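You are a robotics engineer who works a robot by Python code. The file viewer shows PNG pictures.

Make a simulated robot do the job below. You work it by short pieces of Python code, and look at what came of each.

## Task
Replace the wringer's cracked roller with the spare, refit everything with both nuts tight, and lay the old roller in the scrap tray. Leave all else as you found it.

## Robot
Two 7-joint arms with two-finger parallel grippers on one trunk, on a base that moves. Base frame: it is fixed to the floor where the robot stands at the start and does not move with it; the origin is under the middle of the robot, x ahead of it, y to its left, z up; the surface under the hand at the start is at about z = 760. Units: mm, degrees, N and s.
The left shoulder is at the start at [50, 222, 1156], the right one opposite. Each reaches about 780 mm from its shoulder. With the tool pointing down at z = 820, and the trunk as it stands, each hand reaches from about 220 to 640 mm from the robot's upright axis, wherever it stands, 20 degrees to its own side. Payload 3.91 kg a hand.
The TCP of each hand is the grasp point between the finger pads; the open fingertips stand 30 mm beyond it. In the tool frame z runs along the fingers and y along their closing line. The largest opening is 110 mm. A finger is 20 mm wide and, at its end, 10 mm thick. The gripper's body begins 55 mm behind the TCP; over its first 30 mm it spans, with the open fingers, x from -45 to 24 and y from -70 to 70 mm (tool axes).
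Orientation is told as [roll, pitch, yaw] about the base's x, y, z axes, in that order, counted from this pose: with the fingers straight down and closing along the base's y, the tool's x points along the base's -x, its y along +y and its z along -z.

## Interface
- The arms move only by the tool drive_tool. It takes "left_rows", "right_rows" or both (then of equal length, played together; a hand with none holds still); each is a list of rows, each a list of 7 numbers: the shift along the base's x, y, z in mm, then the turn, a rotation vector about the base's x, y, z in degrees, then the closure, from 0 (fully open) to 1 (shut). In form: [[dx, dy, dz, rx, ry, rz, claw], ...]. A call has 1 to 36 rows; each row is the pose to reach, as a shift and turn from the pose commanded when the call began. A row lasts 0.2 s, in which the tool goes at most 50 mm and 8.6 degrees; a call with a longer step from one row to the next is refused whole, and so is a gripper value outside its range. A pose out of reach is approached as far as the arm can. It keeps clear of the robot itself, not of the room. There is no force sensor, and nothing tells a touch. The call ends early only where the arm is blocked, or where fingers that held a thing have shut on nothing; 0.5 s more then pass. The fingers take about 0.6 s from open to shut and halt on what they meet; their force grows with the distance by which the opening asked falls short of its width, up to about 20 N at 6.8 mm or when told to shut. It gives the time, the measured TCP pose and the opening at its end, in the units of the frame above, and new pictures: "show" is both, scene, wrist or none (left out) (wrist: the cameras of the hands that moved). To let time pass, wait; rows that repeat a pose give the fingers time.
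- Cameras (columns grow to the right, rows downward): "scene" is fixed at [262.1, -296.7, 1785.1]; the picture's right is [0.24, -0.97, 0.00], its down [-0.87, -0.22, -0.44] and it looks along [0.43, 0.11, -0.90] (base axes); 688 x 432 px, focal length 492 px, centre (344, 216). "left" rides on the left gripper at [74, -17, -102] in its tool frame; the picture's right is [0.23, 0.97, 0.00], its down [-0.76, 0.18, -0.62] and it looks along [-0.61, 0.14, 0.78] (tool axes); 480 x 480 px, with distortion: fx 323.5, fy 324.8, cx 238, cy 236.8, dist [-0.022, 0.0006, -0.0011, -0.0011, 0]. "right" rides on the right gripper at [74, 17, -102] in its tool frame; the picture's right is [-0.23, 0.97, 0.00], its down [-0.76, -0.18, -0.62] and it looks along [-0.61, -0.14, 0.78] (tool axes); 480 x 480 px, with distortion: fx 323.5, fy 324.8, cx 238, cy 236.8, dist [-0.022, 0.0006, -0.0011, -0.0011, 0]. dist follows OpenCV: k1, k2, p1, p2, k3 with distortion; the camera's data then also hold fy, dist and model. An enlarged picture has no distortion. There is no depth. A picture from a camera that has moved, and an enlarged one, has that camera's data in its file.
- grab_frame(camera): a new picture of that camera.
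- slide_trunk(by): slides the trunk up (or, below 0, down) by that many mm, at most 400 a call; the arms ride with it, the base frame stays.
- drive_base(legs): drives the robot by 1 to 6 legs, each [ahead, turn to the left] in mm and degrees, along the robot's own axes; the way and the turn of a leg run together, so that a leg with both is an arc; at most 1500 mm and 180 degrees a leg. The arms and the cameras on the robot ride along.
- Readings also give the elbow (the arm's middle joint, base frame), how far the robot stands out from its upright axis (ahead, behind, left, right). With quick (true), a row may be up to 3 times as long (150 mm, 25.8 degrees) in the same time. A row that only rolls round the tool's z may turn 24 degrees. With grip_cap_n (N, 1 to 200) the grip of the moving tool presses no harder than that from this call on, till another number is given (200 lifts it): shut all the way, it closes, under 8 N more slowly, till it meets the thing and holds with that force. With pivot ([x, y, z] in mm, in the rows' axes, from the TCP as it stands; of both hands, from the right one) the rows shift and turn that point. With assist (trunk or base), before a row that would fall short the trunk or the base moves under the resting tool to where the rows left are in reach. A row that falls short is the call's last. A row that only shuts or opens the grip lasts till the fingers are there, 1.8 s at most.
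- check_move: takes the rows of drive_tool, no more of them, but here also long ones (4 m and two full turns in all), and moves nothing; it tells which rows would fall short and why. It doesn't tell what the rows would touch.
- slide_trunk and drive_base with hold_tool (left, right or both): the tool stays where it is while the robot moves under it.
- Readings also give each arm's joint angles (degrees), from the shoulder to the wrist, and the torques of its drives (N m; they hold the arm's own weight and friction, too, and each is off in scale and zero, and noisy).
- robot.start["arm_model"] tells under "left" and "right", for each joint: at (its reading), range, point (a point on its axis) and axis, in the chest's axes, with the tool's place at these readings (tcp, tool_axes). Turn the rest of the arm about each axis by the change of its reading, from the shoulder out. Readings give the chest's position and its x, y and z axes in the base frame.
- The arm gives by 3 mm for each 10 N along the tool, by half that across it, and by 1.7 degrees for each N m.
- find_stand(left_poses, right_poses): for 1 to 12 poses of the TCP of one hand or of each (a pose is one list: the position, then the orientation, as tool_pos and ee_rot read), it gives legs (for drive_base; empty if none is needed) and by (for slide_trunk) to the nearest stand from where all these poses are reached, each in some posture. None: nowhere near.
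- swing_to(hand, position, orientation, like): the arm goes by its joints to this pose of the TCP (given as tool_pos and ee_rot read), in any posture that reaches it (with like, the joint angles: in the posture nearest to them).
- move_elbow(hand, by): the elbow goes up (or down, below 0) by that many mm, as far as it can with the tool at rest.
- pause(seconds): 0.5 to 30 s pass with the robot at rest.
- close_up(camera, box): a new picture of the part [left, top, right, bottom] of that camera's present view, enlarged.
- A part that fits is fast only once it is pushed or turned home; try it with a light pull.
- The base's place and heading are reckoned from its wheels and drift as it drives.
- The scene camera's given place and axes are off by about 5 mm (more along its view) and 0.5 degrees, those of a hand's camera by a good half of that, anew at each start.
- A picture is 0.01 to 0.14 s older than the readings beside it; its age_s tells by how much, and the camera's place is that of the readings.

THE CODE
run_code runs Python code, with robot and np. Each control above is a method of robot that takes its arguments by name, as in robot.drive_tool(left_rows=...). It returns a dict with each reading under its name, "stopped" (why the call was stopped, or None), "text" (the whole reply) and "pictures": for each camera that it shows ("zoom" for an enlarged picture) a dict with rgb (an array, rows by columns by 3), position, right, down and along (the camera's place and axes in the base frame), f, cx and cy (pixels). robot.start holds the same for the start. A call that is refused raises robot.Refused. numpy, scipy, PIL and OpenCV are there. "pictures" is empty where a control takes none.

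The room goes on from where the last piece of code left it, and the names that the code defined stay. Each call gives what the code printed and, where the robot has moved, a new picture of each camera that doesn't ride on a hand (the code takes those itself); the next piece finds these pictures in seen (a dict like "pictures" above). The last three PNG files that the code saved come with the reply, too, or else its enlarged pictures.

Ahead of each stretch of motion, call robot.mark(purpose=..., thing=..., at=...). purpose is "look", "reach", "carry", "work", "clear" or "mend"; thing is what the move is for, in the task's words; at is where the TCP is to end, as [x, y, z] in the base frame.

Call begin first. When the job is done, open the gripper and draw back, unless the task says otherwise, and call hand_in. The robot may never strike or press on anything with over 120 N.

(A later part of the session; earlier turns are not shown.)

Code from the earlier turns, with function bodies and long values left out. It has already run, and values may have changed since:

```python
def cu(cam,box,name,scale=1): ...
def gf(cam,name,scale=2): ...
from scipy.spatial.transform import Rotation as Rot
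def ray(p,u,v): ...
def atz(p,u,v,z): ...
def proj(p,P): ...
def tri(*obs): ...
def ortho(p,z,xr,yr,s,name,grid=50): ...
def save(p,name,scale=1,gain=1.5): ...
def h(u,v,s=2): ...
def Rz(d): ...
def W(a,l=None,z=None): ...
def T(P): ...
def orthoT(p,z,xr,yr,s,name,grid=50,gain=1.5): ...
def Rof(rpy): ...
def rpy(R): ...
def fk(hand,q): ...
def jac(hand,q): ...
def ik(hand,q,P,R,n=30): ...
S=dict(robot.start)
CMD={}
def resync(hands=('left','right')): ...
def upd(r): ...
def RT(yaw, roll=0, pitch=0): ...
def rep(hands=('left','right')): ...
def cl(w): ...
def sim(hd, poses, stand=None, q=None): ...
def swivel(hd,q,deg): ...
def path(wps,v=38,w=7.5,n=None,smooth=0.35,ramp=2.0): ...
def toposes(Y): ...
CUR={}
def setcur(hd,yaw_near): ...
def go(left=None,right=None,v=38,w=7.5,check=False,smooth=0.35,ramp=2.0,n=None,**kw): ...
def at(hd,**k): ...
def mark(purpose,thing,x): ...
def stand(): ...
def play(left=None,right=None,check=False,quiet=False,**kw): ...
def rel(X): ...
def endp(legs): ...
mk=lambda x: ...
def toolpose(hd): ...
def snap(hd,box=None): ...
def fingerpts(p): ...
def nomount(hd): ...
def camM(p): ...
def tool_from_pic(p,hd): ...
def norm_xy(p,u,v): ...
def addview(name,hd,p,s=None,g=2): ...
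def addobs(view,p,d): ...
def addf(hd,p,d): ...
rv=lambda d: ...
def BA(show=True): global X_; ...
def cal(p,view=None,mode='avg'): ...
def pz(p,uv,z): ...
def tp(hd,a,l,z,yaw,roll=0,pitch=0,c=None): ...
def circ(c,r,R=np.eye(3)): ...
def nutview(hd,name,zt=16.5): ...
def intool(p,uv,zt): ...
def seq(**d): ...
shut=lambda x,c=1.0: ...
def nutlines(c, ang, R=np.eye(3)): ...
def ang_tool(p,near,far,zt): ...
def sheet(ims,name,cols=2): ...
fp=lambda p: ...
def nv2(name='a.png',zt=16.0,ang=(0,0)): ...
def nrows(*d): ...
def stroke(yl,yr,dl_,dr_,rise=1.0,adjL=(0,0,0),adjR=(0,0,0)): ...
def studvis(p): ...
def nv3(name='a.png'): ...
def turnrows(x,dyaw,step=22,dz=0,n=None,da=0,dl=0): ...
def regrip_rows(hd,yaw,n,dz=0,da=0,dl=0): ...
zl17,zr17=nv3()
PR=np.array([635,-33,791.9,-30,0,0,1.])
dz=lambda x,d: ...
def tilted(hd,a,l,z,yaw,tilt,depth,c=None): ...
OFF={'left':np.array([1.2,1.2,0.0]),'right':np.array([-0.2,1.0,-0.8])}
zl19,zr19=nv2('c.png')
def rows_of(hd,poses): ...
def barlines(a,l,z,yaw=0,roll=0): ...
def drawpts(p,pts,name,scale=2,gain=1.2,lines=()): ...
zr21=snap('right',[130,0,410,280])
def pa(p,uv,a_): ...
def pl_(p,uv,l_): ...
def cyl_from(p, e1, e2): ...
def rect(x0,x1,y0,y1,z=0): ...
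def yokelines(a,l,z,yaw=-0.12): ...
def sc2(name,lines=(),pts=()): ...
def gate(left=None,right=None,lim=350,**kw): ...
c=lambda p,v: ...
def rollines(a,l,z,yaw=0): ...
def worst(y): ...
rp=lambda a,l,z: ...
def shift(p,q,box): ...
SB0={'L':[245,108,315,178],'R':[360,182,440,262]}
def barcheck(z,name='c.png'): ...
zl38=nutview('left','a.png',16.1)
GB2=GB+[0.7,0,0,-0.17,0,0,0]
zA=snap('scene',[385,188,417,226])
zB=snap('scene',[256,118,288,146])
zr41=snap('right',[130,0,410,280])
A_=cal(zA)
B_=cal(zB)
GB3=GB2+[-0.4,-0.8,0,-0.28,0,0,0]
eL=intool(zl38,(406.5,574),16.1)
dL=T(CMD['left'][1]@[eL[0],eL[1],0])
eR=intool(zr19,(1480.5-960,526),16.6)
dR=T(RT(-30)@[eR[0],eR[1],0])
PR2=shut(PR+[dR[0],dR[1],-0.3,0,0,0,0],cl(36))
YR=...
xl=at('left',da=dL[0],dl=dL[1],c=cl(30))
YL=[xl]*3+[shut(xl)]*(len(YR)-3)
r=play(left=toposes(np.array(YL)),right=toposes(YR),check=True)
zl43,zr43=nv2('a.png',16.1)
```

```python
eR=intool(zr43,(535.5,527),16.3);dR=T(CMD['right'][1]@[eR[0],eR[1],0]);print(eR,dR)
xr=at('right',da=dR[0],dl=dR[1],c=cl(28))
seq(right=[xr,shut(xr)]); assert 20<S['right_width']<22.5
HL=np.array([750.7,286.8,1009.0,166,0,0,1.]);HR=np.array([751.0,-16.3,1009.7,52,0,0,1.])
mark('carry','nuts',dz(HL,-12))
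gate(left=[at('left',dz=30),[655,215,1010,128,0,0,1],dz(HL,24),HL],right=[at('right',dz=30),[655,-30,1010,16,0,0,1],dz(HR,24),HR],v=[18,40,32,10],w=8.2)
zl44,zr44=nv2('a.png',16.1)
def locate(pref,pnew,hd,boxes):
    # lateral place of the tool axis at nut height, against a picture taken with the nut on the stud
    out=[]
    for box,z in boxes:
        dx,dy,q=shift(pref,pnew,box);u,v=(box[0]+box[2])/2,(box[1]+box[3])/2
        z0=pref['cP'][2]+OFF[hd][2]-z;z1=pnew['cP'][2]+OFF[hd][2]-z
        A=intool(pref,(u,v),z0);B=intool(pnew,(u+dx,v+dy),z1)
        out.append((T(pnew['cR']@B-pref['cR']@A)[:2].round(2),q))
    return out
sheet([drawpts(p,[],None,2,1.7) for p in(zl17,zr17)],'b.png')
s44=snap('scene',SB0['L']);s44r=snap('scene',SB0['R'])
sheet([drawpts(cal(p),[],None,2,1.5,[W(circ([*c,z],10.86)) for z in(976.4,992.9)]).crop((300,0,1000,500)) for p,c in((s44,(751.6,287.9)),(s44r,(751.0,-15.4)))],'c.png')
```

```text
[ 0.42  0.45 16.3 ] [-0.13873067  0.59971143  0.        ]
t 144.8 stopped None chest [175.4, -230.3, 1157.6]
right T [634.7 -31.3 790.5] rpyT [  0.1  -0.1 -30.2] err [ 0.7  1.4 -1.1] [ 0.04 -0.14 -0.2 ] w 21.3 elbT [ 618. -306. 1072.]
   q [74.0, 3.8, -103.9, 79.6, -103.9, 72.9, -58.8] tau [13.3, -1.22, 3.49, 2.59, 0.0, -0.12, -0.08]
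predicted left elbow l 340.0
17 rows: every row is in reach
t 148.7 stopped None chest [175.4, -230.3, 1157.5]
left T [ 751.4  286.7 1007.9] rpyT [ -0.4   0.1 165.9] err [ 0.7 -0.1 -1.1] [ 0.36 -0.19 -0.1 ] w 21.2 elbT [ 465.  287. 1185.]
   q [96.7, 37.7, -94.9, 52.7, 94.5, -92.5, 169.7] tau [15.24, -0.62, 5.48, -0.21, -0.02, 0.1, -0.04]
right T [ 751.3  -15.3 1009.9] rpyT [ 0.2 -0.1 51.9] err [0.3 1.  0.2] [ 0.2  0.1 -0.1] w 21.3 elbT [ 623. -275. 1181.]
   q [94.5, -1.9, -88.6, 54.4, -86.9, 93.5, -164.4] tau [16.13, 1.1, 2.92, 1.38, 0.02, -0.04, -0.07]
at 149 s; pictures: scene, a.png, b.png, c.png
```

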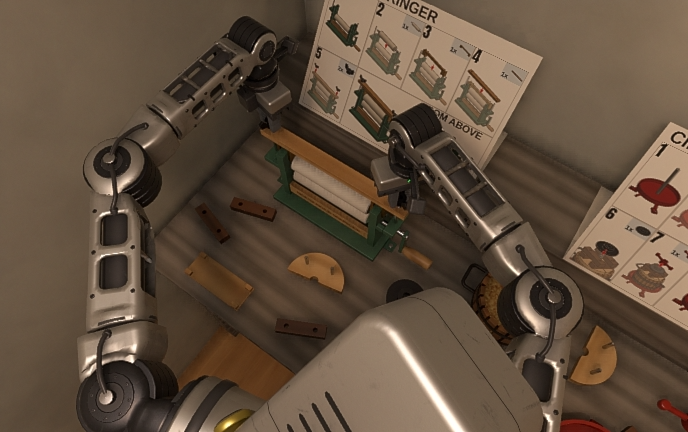

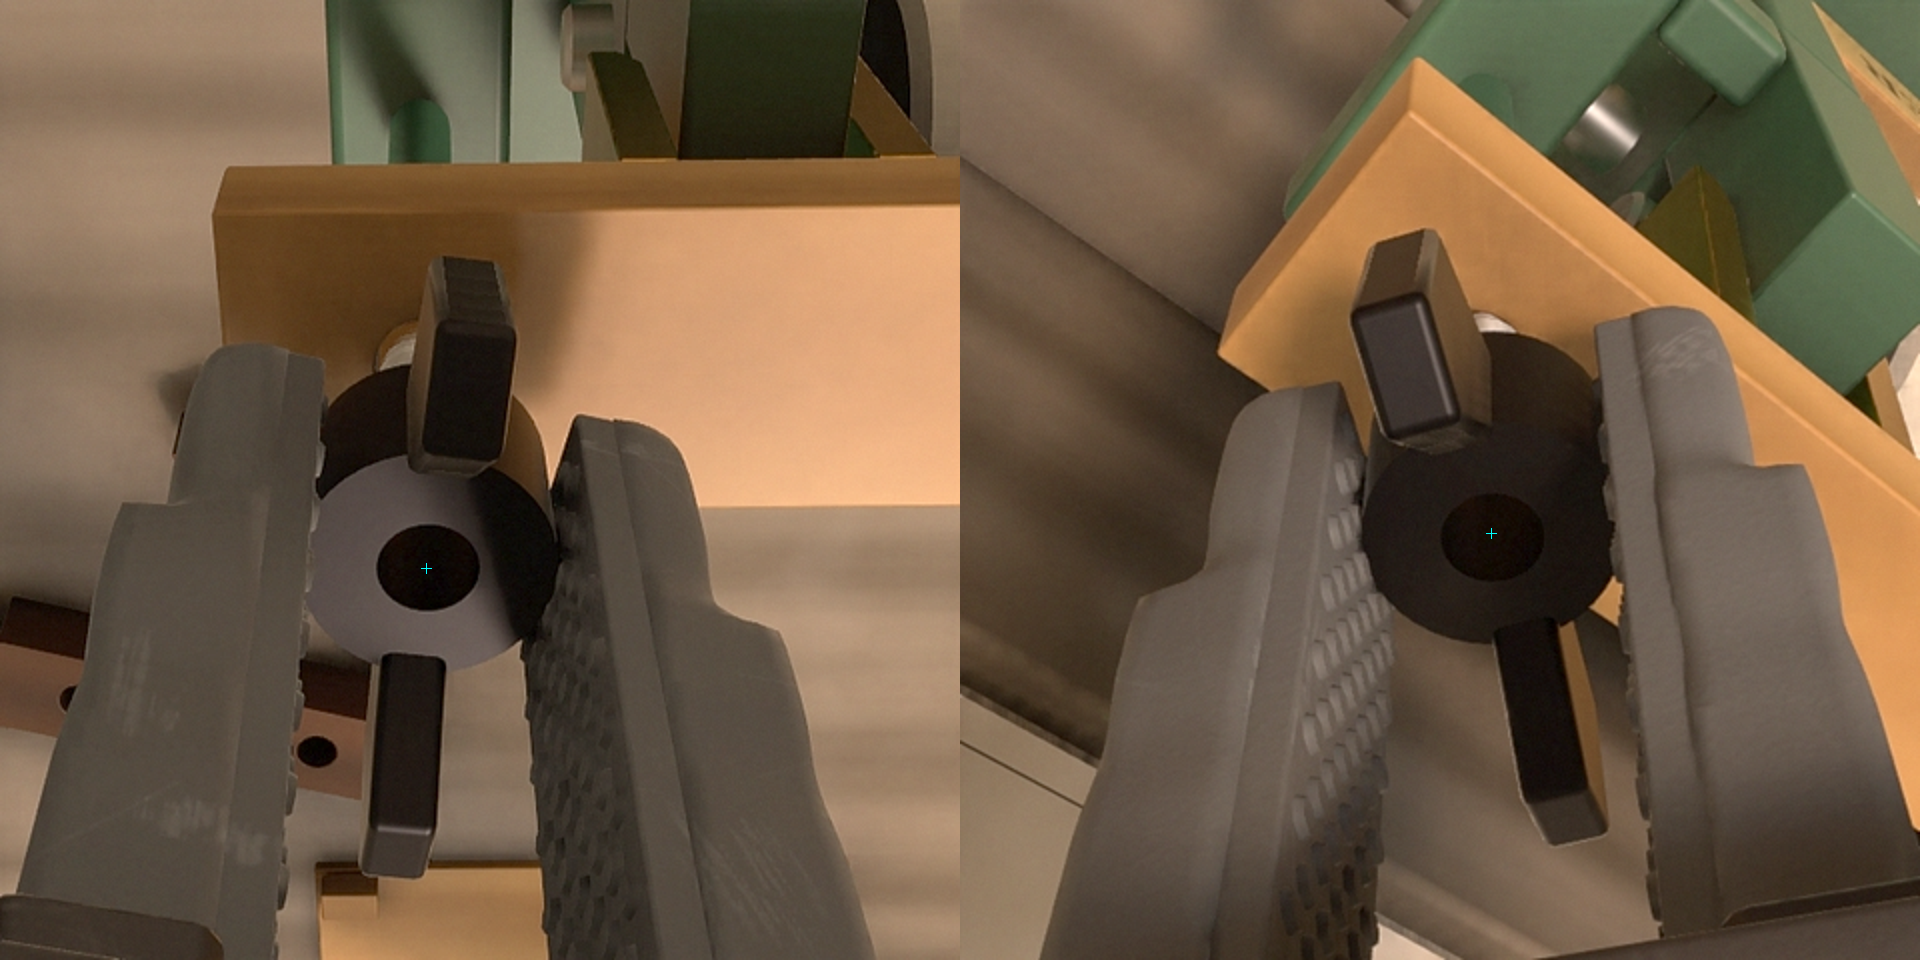

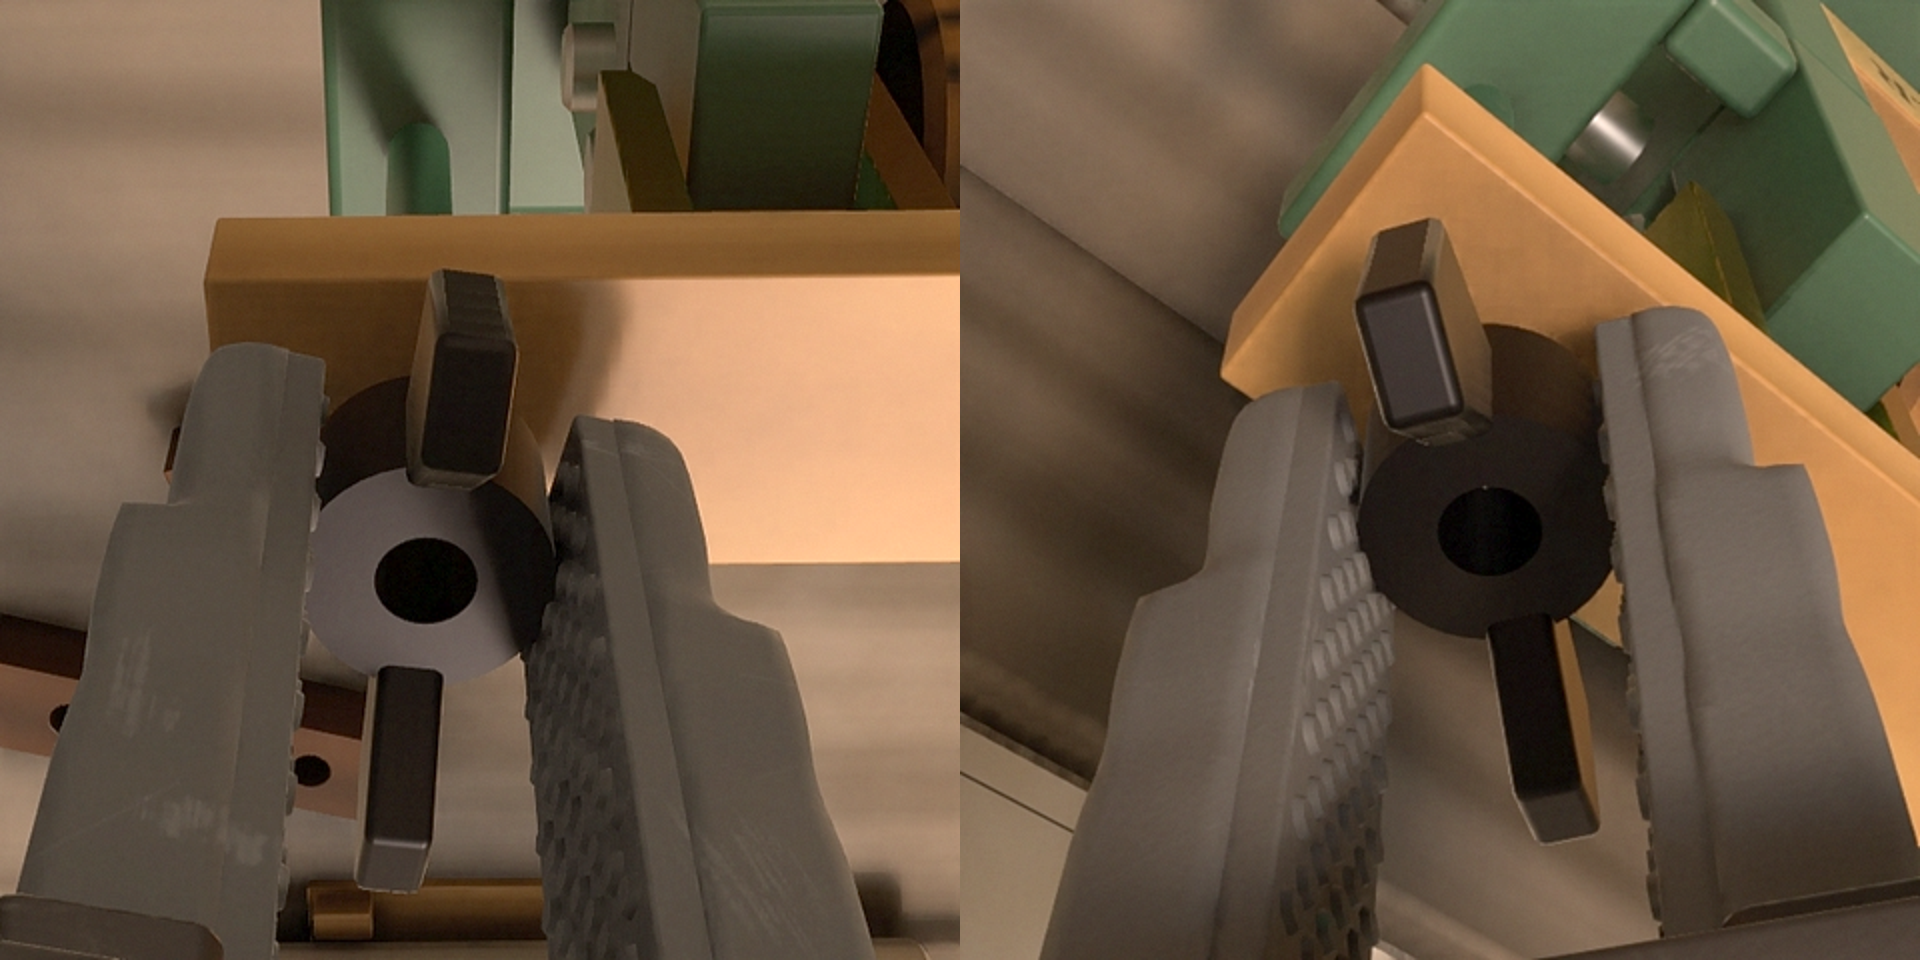

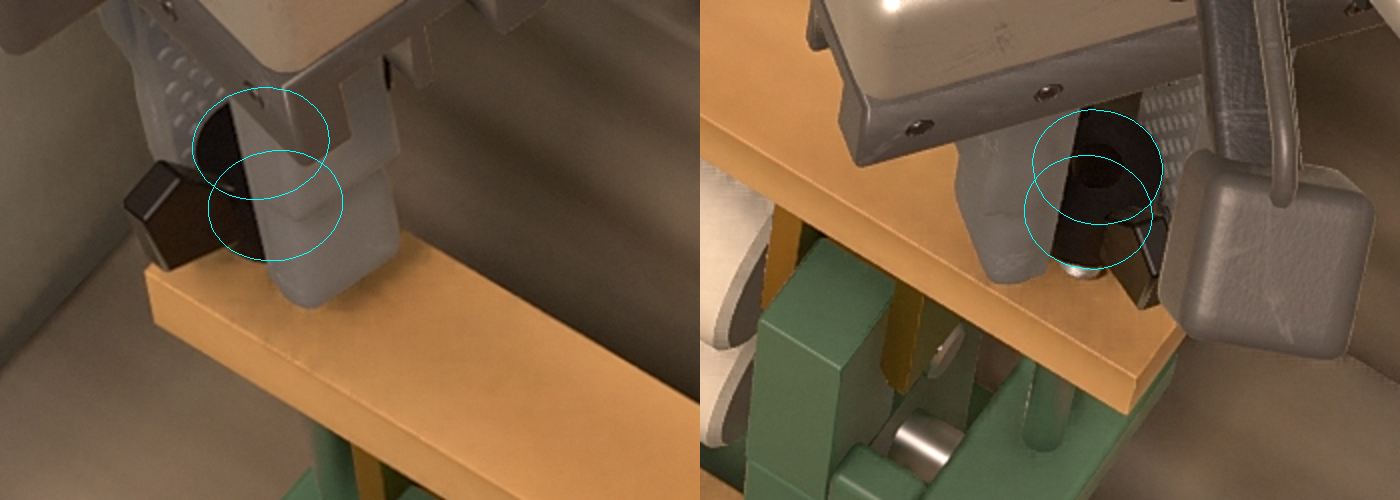

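```python
oL=locate(zl17,zl44,'left',[((360,90,480,170),885.7),((720,10,890,90),931.2)][:1]);oR=locate(zr17,zr44,'right',[((700,20,830,130),885.7),((860,170,950,270),931.2)])
nL=T(CMD['left'][1]@(intool(zl44,(428,567),16.1)-intool(zl17,(426,580),15.6)))[:2];nR=T(CMD['right'][1]@(intool(zr44,(532.5,537),16.3)-intool(zr17,(530,531.5),15.6)))[:2]
print(oL,nL,'->',oL[0][0]-nL);print(oR,nR,'->',[o[0]-nR for o in oR])
cL=np.clip(oL[0][0]-nL,-1,1)*0.5;cR=np.clip(np.mean([o[0] for o in oR],0)-nR,-1,1)*0.5;print(cL,cR)
tl=at('left',da=cL[0],dl=cL[1],z=1001.0,yaw=163);tr=at('right',da=cR[0],dl=cR[1],z=1001.7,yaw=50)
go(left=[dz(tl,6),tl],right=[dz(tr,6),tr],v=2.5)
zl45,zr45=nv3()
```

```text
[(array([ 1.28, -0.11]), 0.99)] [ 0.97510808 -0.18128493] -> [0.30489192 0.07128493]
[(array([0.84, 0.31]), 0.98), (array([0.37, 0.02]), 0.99)] [0.63757831 0.78357763] -> [array([ 0.20242169, -0.47357763]), array([-0.26757831, -0.76357763])]
[0.15244596 0.03564247] [-0.01628915 -0.30928882]
t 150.2 stopped None chest [175.5, -230.3, 1157.5]
left T [ 752.5  287.1 1001.9] rpyT [ -0.3   0.1 162.9] err [1.6 0.3 0.9] [ 0.26 -0.18 -0.1 ] w 21.2 elbT [ 463.  286. 1180.]
   q [95.7, 37.5, -94.7, 52.3, 94.1, -91.6, 166.4] tau [15.14, -0.1, 5.54, -0.36, -0.03, 0.14, -0.01]
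right T [ 750.8  -16.1 1000.3] rpyT [ 0.2  0.  50.1] err [-0.1  0.5 -1.4] [0.13 0.15 0.1 ] w 21.3 elbT [ 624. -277. 1176.]
   q [93.7, -1.7, -89.1, 54.9, -87.3, 92.7, -162.3] tau [16.03, 0.95, 3.06, 1.36, 0.07, 0.02, -0.08]
stud seen [np.float64(4.0), np.float64(7.0)]
at 150 s; pictures: scene, a.png
```

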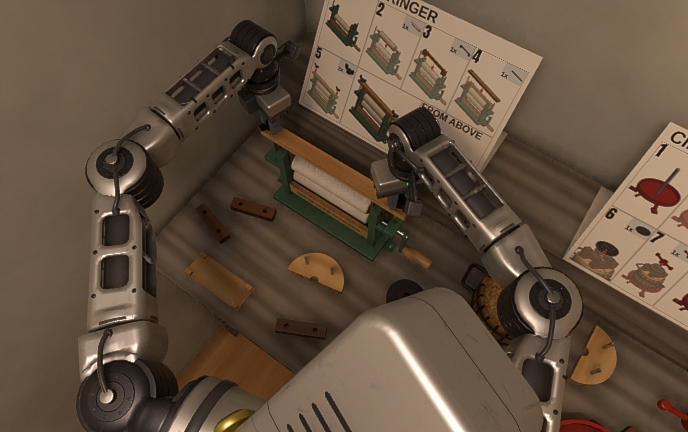

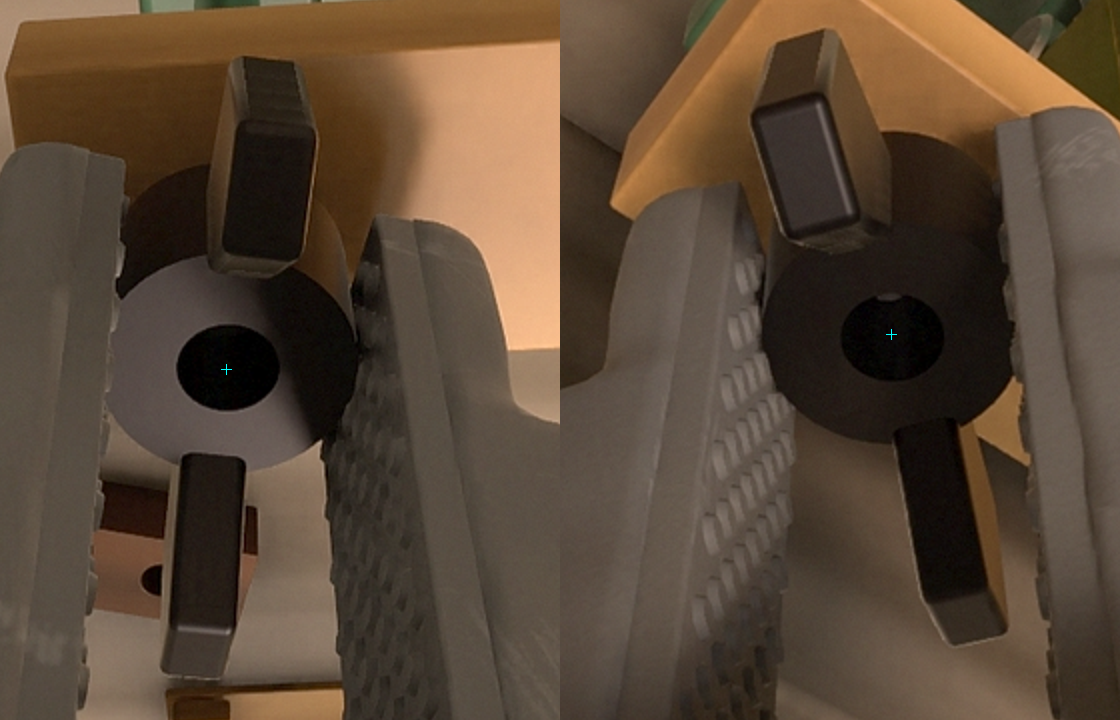

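```python
xl=at('left',z=996.0);xr=at('right',z=996.7)
mark('work','nuts',xl)
seq(left=[dz(xl,2.5),xl]+turnrows(xl,-170-xl[3],n=16,dz=-1.1),right=[dz(xr,2.5),xr]+turnrows(xr,-280-xr[3],n=16,dz=-1.1))
zl46,zr46=nv3()
```

```text
t 154.3 stopped None chest [174.5, -230.6, 1155.7]
left T [752.7 287.5 997.4] rpyT [  -0.2    0.2 -170.2] err [1.8 0.7 2.5] [ 0.23 -0.16 -0.2 ] w 21.0 elbT [ 464.  283. 1175.]
   q [94.7, 37.5, -92.9, 52.2, 92.7, -92.1, -166.6] tau [12.96, -1.25, 4.77, 0.88, 0.4, 0.33, -0.04]
right T [751.1 -15.9 996.4] rpyT [ 0.  -0.2 79.9] err [0.1 0.7 0.8] [ 0.2  -0.03 -0.1 ] w 21.0 elbT [ 624. -278. 1187.]
   q [96.0, -1.9, -94.4, 54.7, -82.4, 89.6, 167.5] tau [14.53, 0.66, 2.48, 1.06, 0.25, 0.07, 0.0]
stud seen [np.float64(9.5), np.float64(31.5)]
at 154 s; pictures: scene, a.png
```

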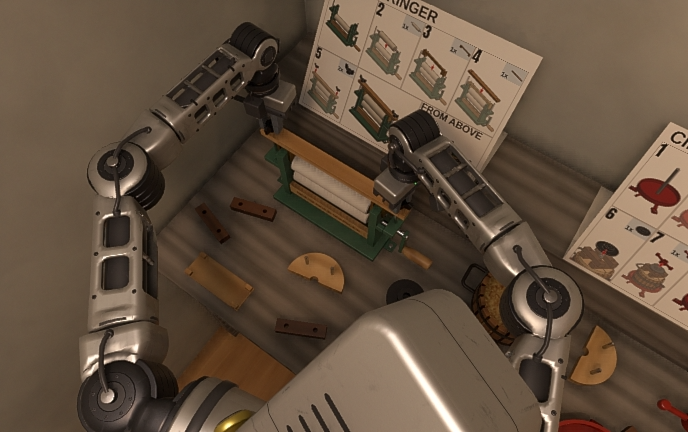

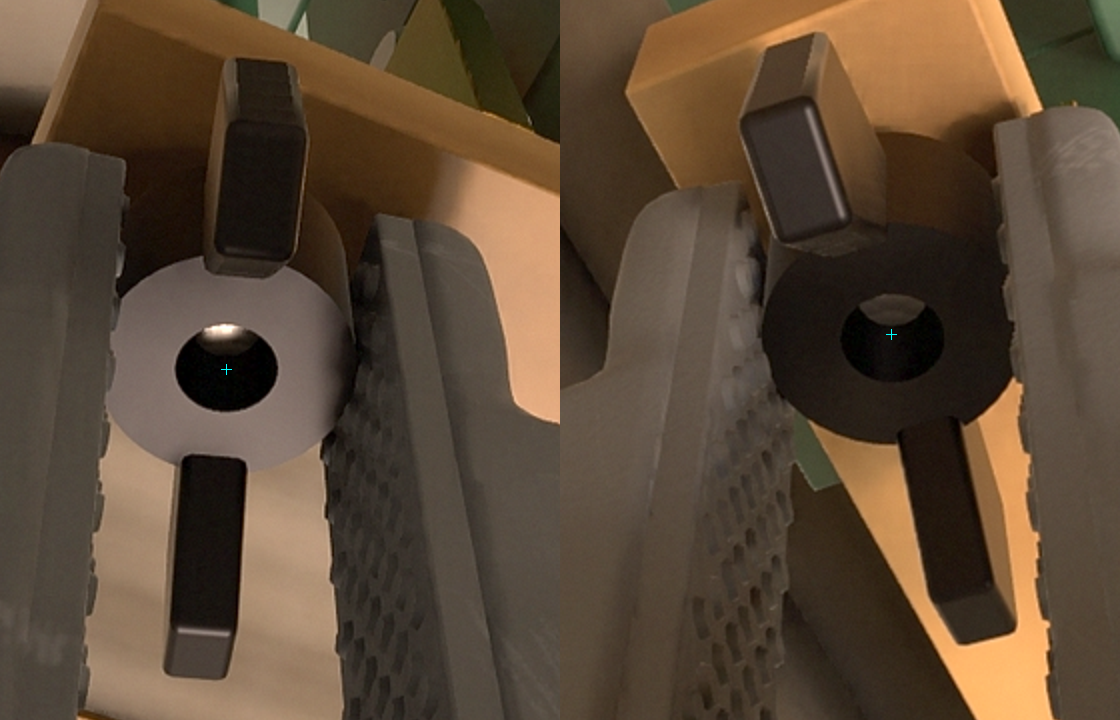

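```python
mark('work','nuts',CUR['left'])
stroke(25,-85,-195,-195,-0.68,(0,0.2,996.8-CUR['left'][2]),(0,0.1,997.5-CUR['right'][2]))
zl47,zr47=nv3('a.png')
```

```text
t 160.1 stopped None chest [174.8, -231.3, 1158.3]
left T [751.6 287.5 995.9] rpyT [   0.1   -0.1 -170.1] err [ 0.7  0.5 -0.2] [-0.12  0.08 -0.1 ] w 21.0 elbT [ 464.  289. 1171.]
   q [92.6, 37.7, -89.2, 52.2, 90.2, -93.2, -166.6] tau [16.33, -0.02, 5.96, -0.49, -0.41, 0.63, -0.11]
right T [751.2 -15.5 996.8] rpyT [-0.  -0.2 79.8] err [ 0.2  1.  -0. ] [ 0.2  -0.04 -0.2 ] w 20.8 elbT [ 623. -276. 1187.]
   q [95.5, -1.8, -94.2, 55.0, -82.9, 89.5, 167.9] tau [15.66, 0.45, 2.86, 1.87, 0.56, 0.31, -0.02]
stud seen [np.float64(18.5), np.float64(36.5)]
at 160 s; pictures: scene, a.png
```

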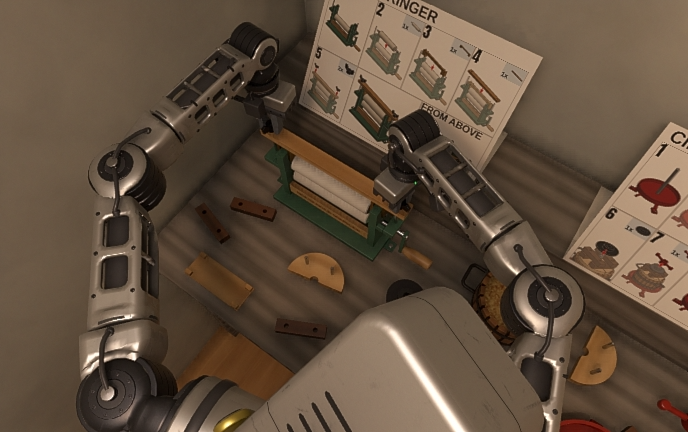

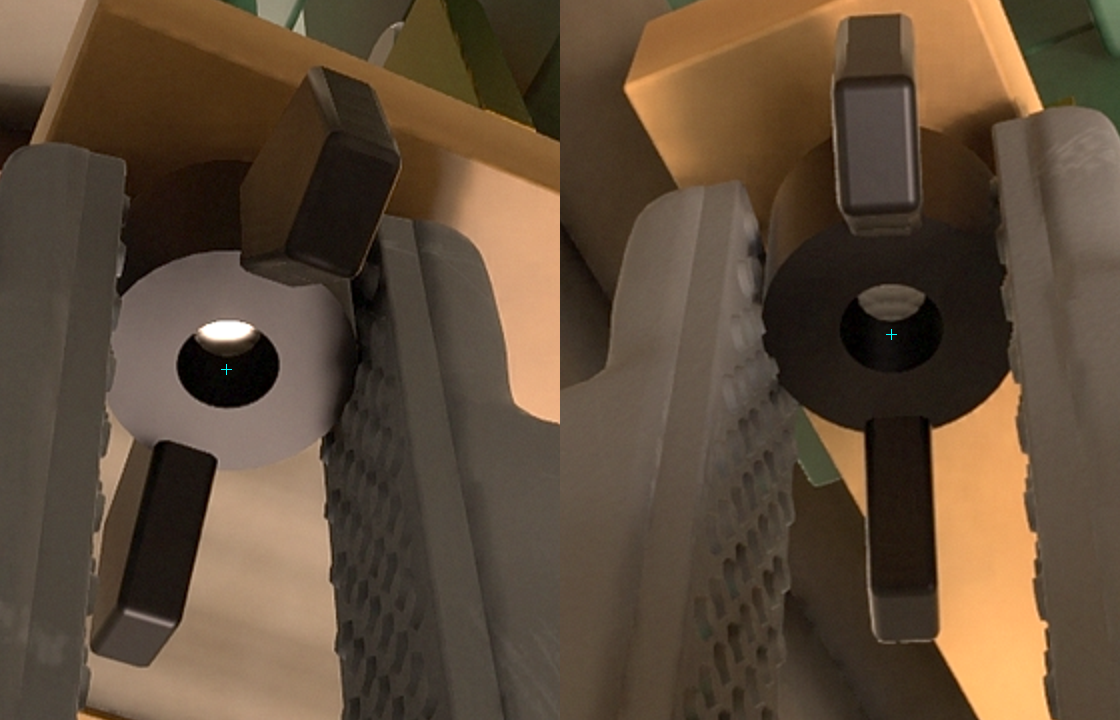

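```python
def stroke(yl,yr,dl_,dr_,rise=1.0,adjL=(0,0,0),adjR=(0,0,0),step=23.5):
    d={k:v for k,v in (('left',(yl,dl_,adjL)),('right',(yr,dr_,adjR))) if v[0] is not None}
    n=nrows(*[v[0]-CUR[k][3] for k,v in d.items()]);m=int(np.ceil(max(abs(v[1]) for v in d.values())/step))+1;o={}
    for k,(y,dy,(da,dl,dz_)) in d.items():
        A_=regrip_rows(k,y,n,dz_,da,dl);o[k]=A_+turnrows(A_[-1],dy,n=m,dz=rise)
    return seq(**o)
stroke(163,54,-333,-334,-1.16,(0,0,-0.2),(0,0,-0.3))
zl48,zr48=nv3('a.png')
```

```text
t 168.6 stopped None chest [175.7, -229.5, 1155.1]
left T [752.3 288.2 993.3] rpyT [  -0.2    0.1 -169.9] err [ 1.4  1.2 -1.5] [ 0.21 -0.06  0.1 ] w 19.7 elbT [ 460.  287. 1174.]
   q [94.5, 37.5, -93.0, 52.3, 92.7, -91.9, -166.3] tau [14.9, -1.58, 5.96, 0.43, 0.29, 0.58, -0.12]
right T [751.1 -15.9 995.5] rpyT [ 0.  -0.3 80. ] err [0.1 0.6 0.1] [ 0.3  -0.05 -0.  ] w 19.9 elbT [ 622. -275. 1184.]
   q [95.5, -1.7, -93.5, 55.1, -83.4, 89.9, 167.7] tau [15.63, 0.11, 3.1, 1.93, 0.66, 0.23, -0.02]
stud seen [np.float64(33.0), np.float64(44.0)]
at 169 s; pictures: scene, a.png
```

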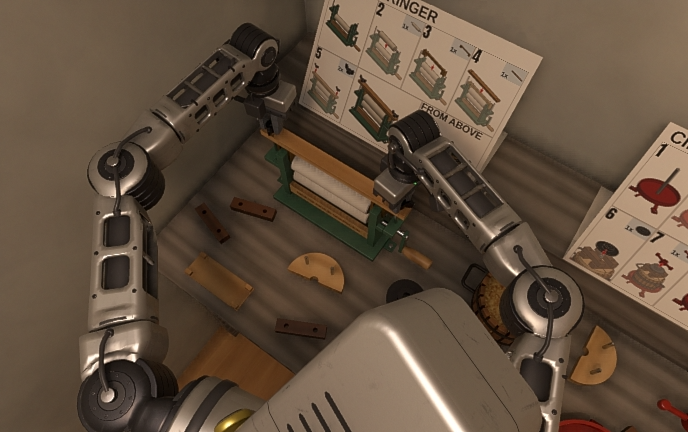

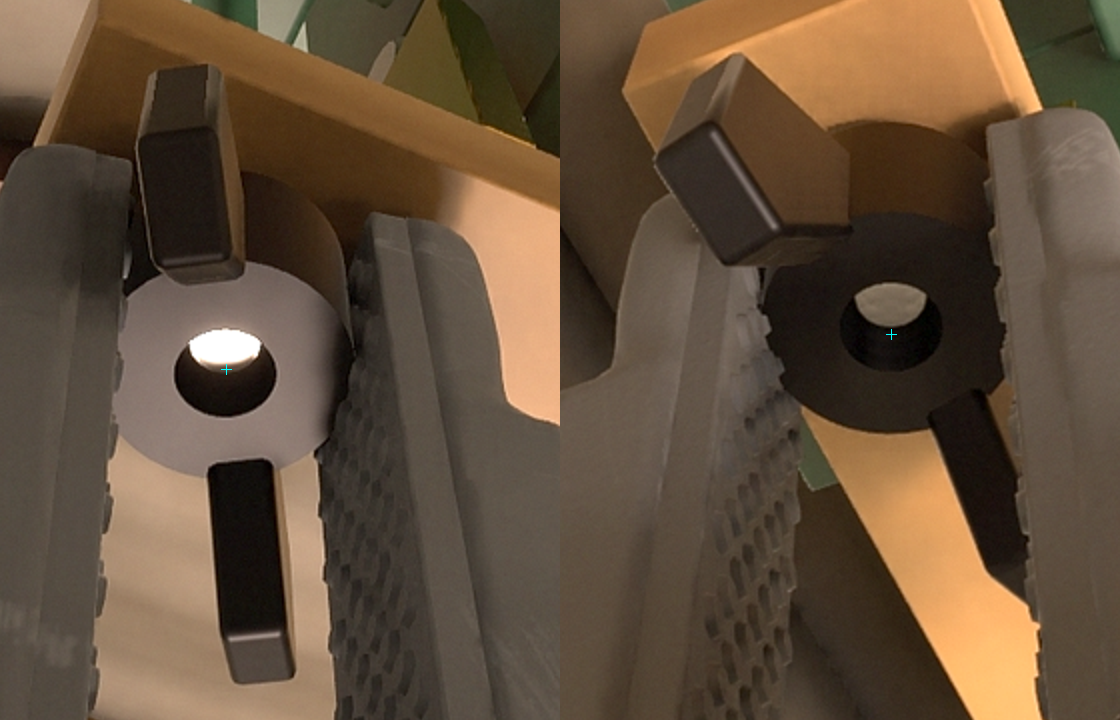

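```python
stroke(41,-68,-211,-212,-0.73,(0,0,0.1),(0,0.1,-0.1))
zl49,zr49=nv2('a.png')
print(studvis(zl49),studvis(zr49))
```

```text
t 175.1 stopped None chest [175.7, -229.8, 1156.5]
left T [751.9 288.2 993. ] rpyT [   0.     0.2 -170.2] err [ 1.   1.1 -1.1] [ 0.03 -0.2  -0.2 ] w 20.5 elbT [ 466.  283. 1172.]
   q [94.1, 37.7, -92.4, 52.5, 92.3, -91.9, -166.5] tau [15.31, -1.48, 5.97, 0.44, 0.2, 0.44, -0.1]
right T [750.5 -16.6 993. ] rpyT [ 0.   0.2 79.8] err [-0.5 -0.1 -1.5] [-0.2   0.04 -0.2 ] w 20.7 elbT [ 622. -273. 1183.]
   q [95.8, -1.9, -94.7, 54.7, -82.4, 89.5, 167.6] tau [15.91, -0.29, 4.19, 1.43, 0.67, -0.53, -0.02]
43.0 47.5
at 175 s; pictures: scene, a.png
```

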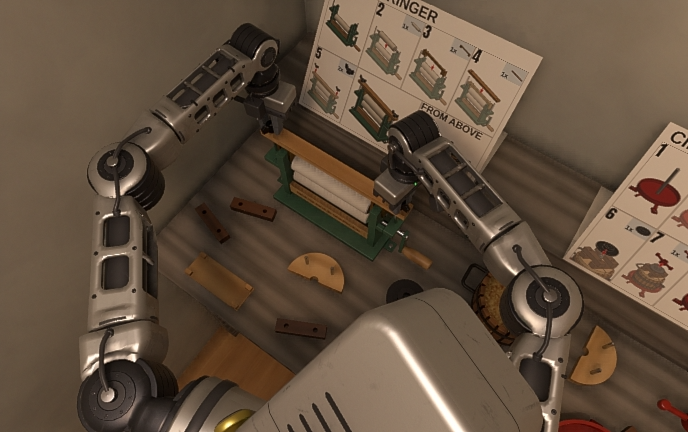

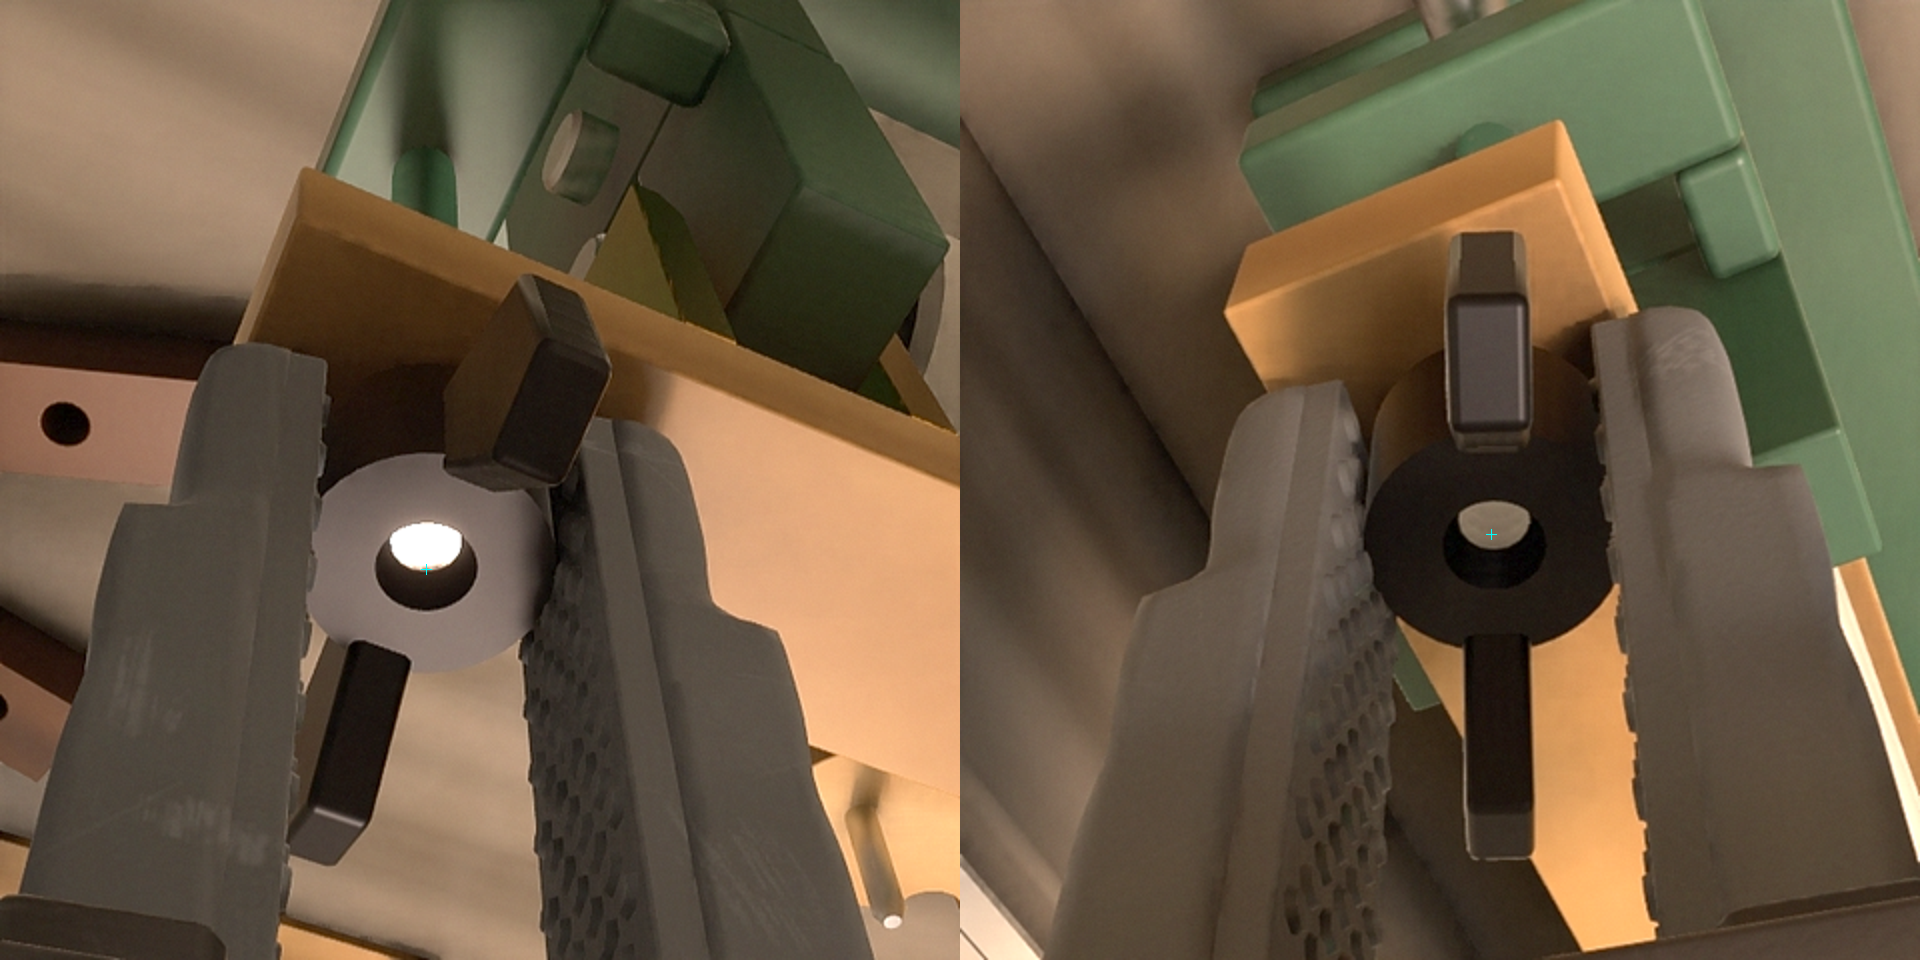

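```python
stroke(163,54,-295,-295,-1.02,(0,0,0),(-0.2,0,0))
zl50,zr50=nv2('a.png')
print(studvis(zl50),studvis(zr50),CUR)
```

```text
t 183.2 stopped None chest [175.8, -231.6, 1156.5]
left T [752.4 287.9 993.5] rpyT [  -0.1    0.2 -132.1] err [1.6 0.8 0.4] [ 0.22 -0.06 -0.1 ] w 20.0 elbT [ 463.  287. 1171.]
   q [93.4, 37.6, -91.2, 52.3, 91.3, -92.3, -128.5] tau [14.93, -1.36, 5.62, 0.19, 0.39, 0.37, -0.09]
right T [750.8 -16.2 992.7] rpyT [ -0.1   0.  119.1] err [-0.   0.2 -0.8] [ 0.05 -0.09  0.1 ] w 19.7 elbT [ 624. -275. 1182.]
   q [94.7, -1.7, -93.0, 55.1, -84.4, 90.0, 128.7] tau [15.59, -0.98, 2.92, 2.11, 0.62, 0.2, -0.01]
53.5 54.5 {'left': array([ 750.85244596,  287.03564247,  993.11      , -132.        ,    0.        ,    0.        ,    1.        ]), 'right': array([ 750.78371085,  -16.40928882,  993.51      , -241.        ,    0.        ,    0.        ,    1.        ])}
at 183 s; pictures: scene, a.png
```

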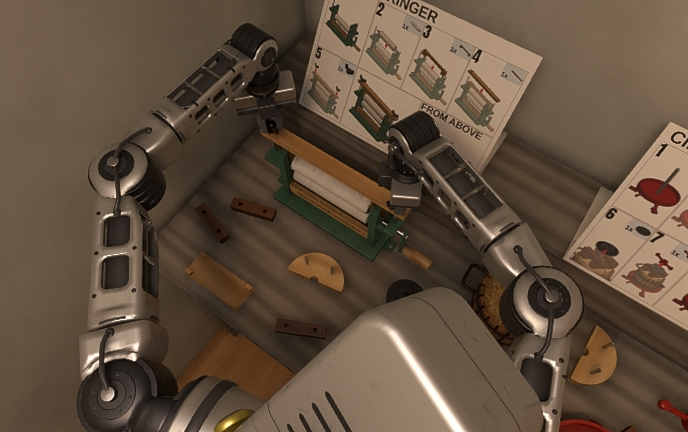

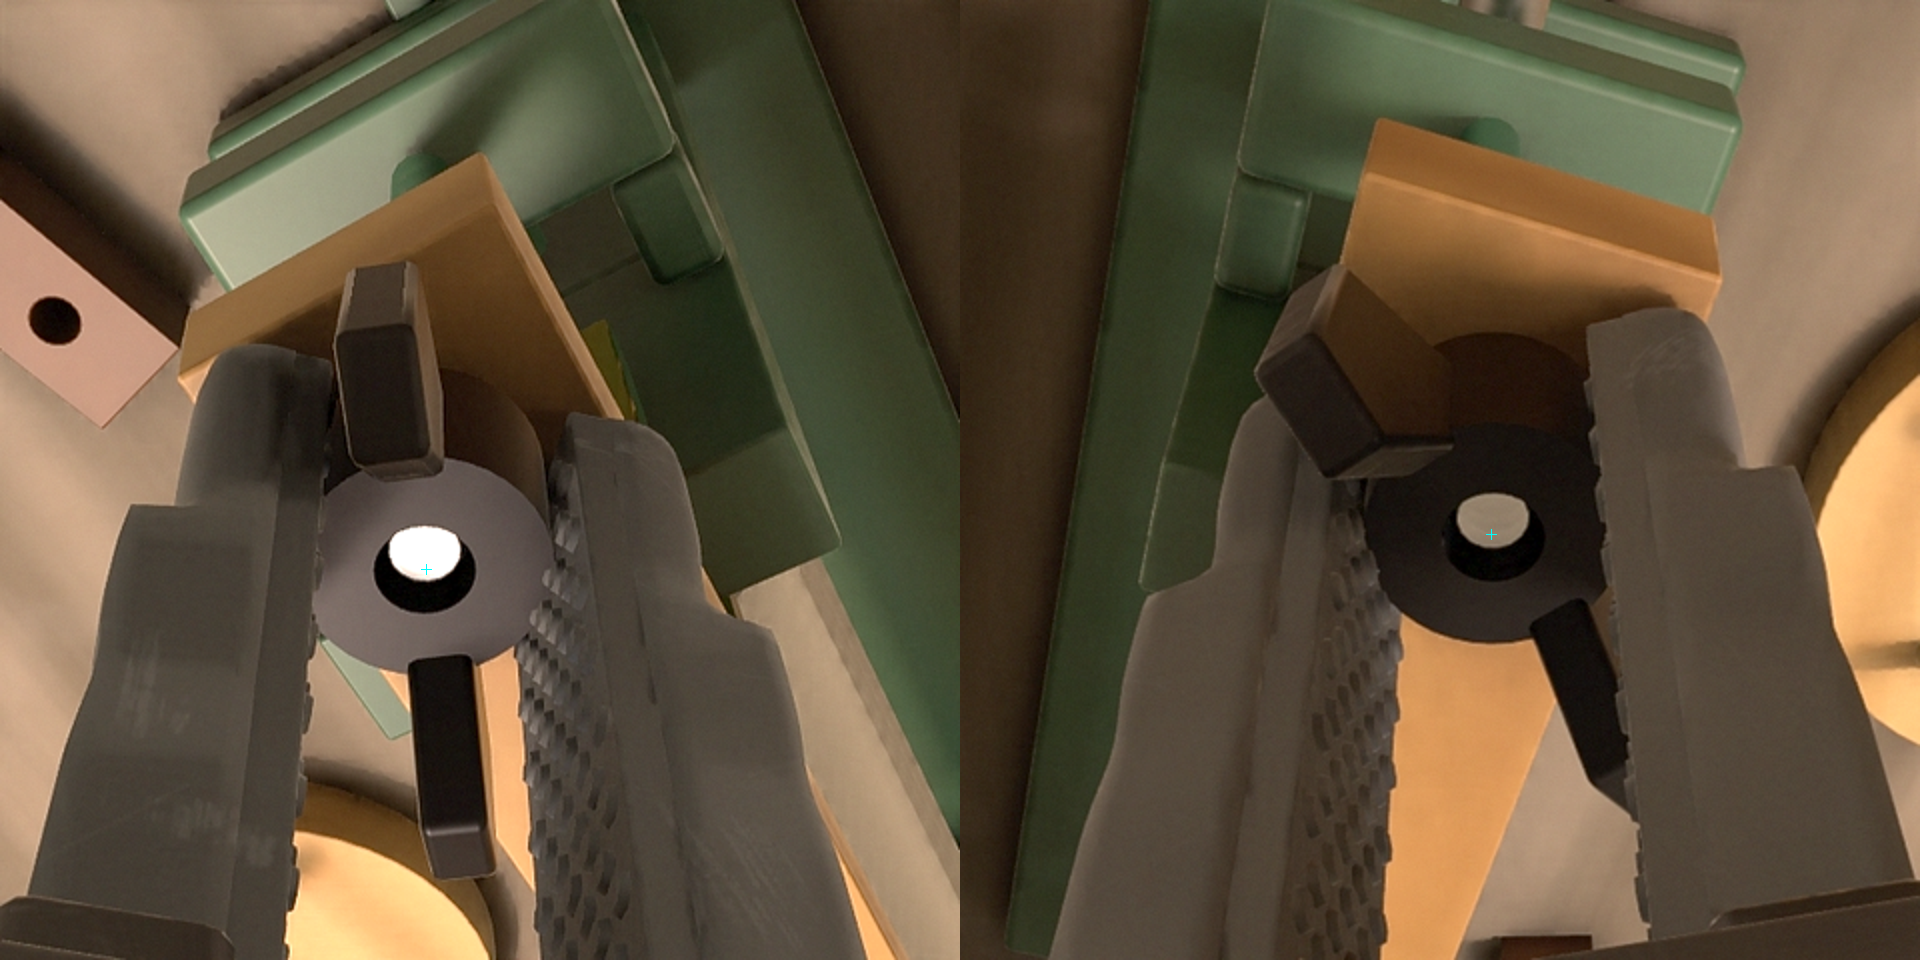

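```python
stroke(48,-59,-75,-75,-0.26,(0,0.1,0),(0,0.1,0),step=20)
def tq(): return {'left':round(-(S['left_joint torques'][6]+0.02),2),'right':round(S['right_joint torques'][6]+0.08,2)}
def yawerr(hd): return round(float(np.degrees(Rot.from_matrix(Rof(S[hd+'_ee_rot'])@CMD[hd][1].T).as_rotvec())[2]),1)
print(tq())
for i in range(5):
    act=[hd for hd in('left','right') if tq()[hd]<0.25]
    if not act: break
    seq(**{hd:turnrows(CUR[hd],-16,n=2,dz=-0.05) for hd in act},quiet=True)
    print({hd:(CUR[hd][3],tq()[hd],S[hd+'_width'],yawerr(hd),S[hd+'_joint torques'][4:6]) for hd in CUR})
zl51,zr51=nv2('a.png');print(studvis(zl51),studvis(zr51))
```

```text
t 188.0 stopped None chest [176.4, -230.3, 1156.9]
left T [753.  288.  992.5] rpyT [  0.    0.4 -26.5] err [ 2.2  0.8 -0.4] [0.18 0.36 0.5 ] w 20.0 elbT [ 467.  287. 1169.]
   q [93.5, 37.4, -91.6, 52.0, 91.8, -92.4, -23.0] tau [16.74, 0.5, 5.73, 0.35, -0.19, 0.32, -0.22]
right T [751.5 -15.1 992.1] rpyT [   0.3    0.  -133.9] err [ 0.7  1.2 -1.2] [-0.21 -0.22  0.1 ] w 19.7 elbT [ 624. -273. 1177.]
   q [93.8, -2.0, -91.0, 54.7, -86.4, 91.3, 21.8] tau [15.3, -0.02, 2.85, 2.16, 0.53, 0.11, 0.12]
{'left': 0.2, 'right': 0.2}
{'left': (np.float64(-43.0), 0.31, 20.5, 0.5, [-0.26, 0.21]), 'right': (np.float64(-150.0), 0.3, 19.8, 0.6, [0.54, 0.14])}
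56.5 57.5
at 189 s; pictures: scene, a.png
```

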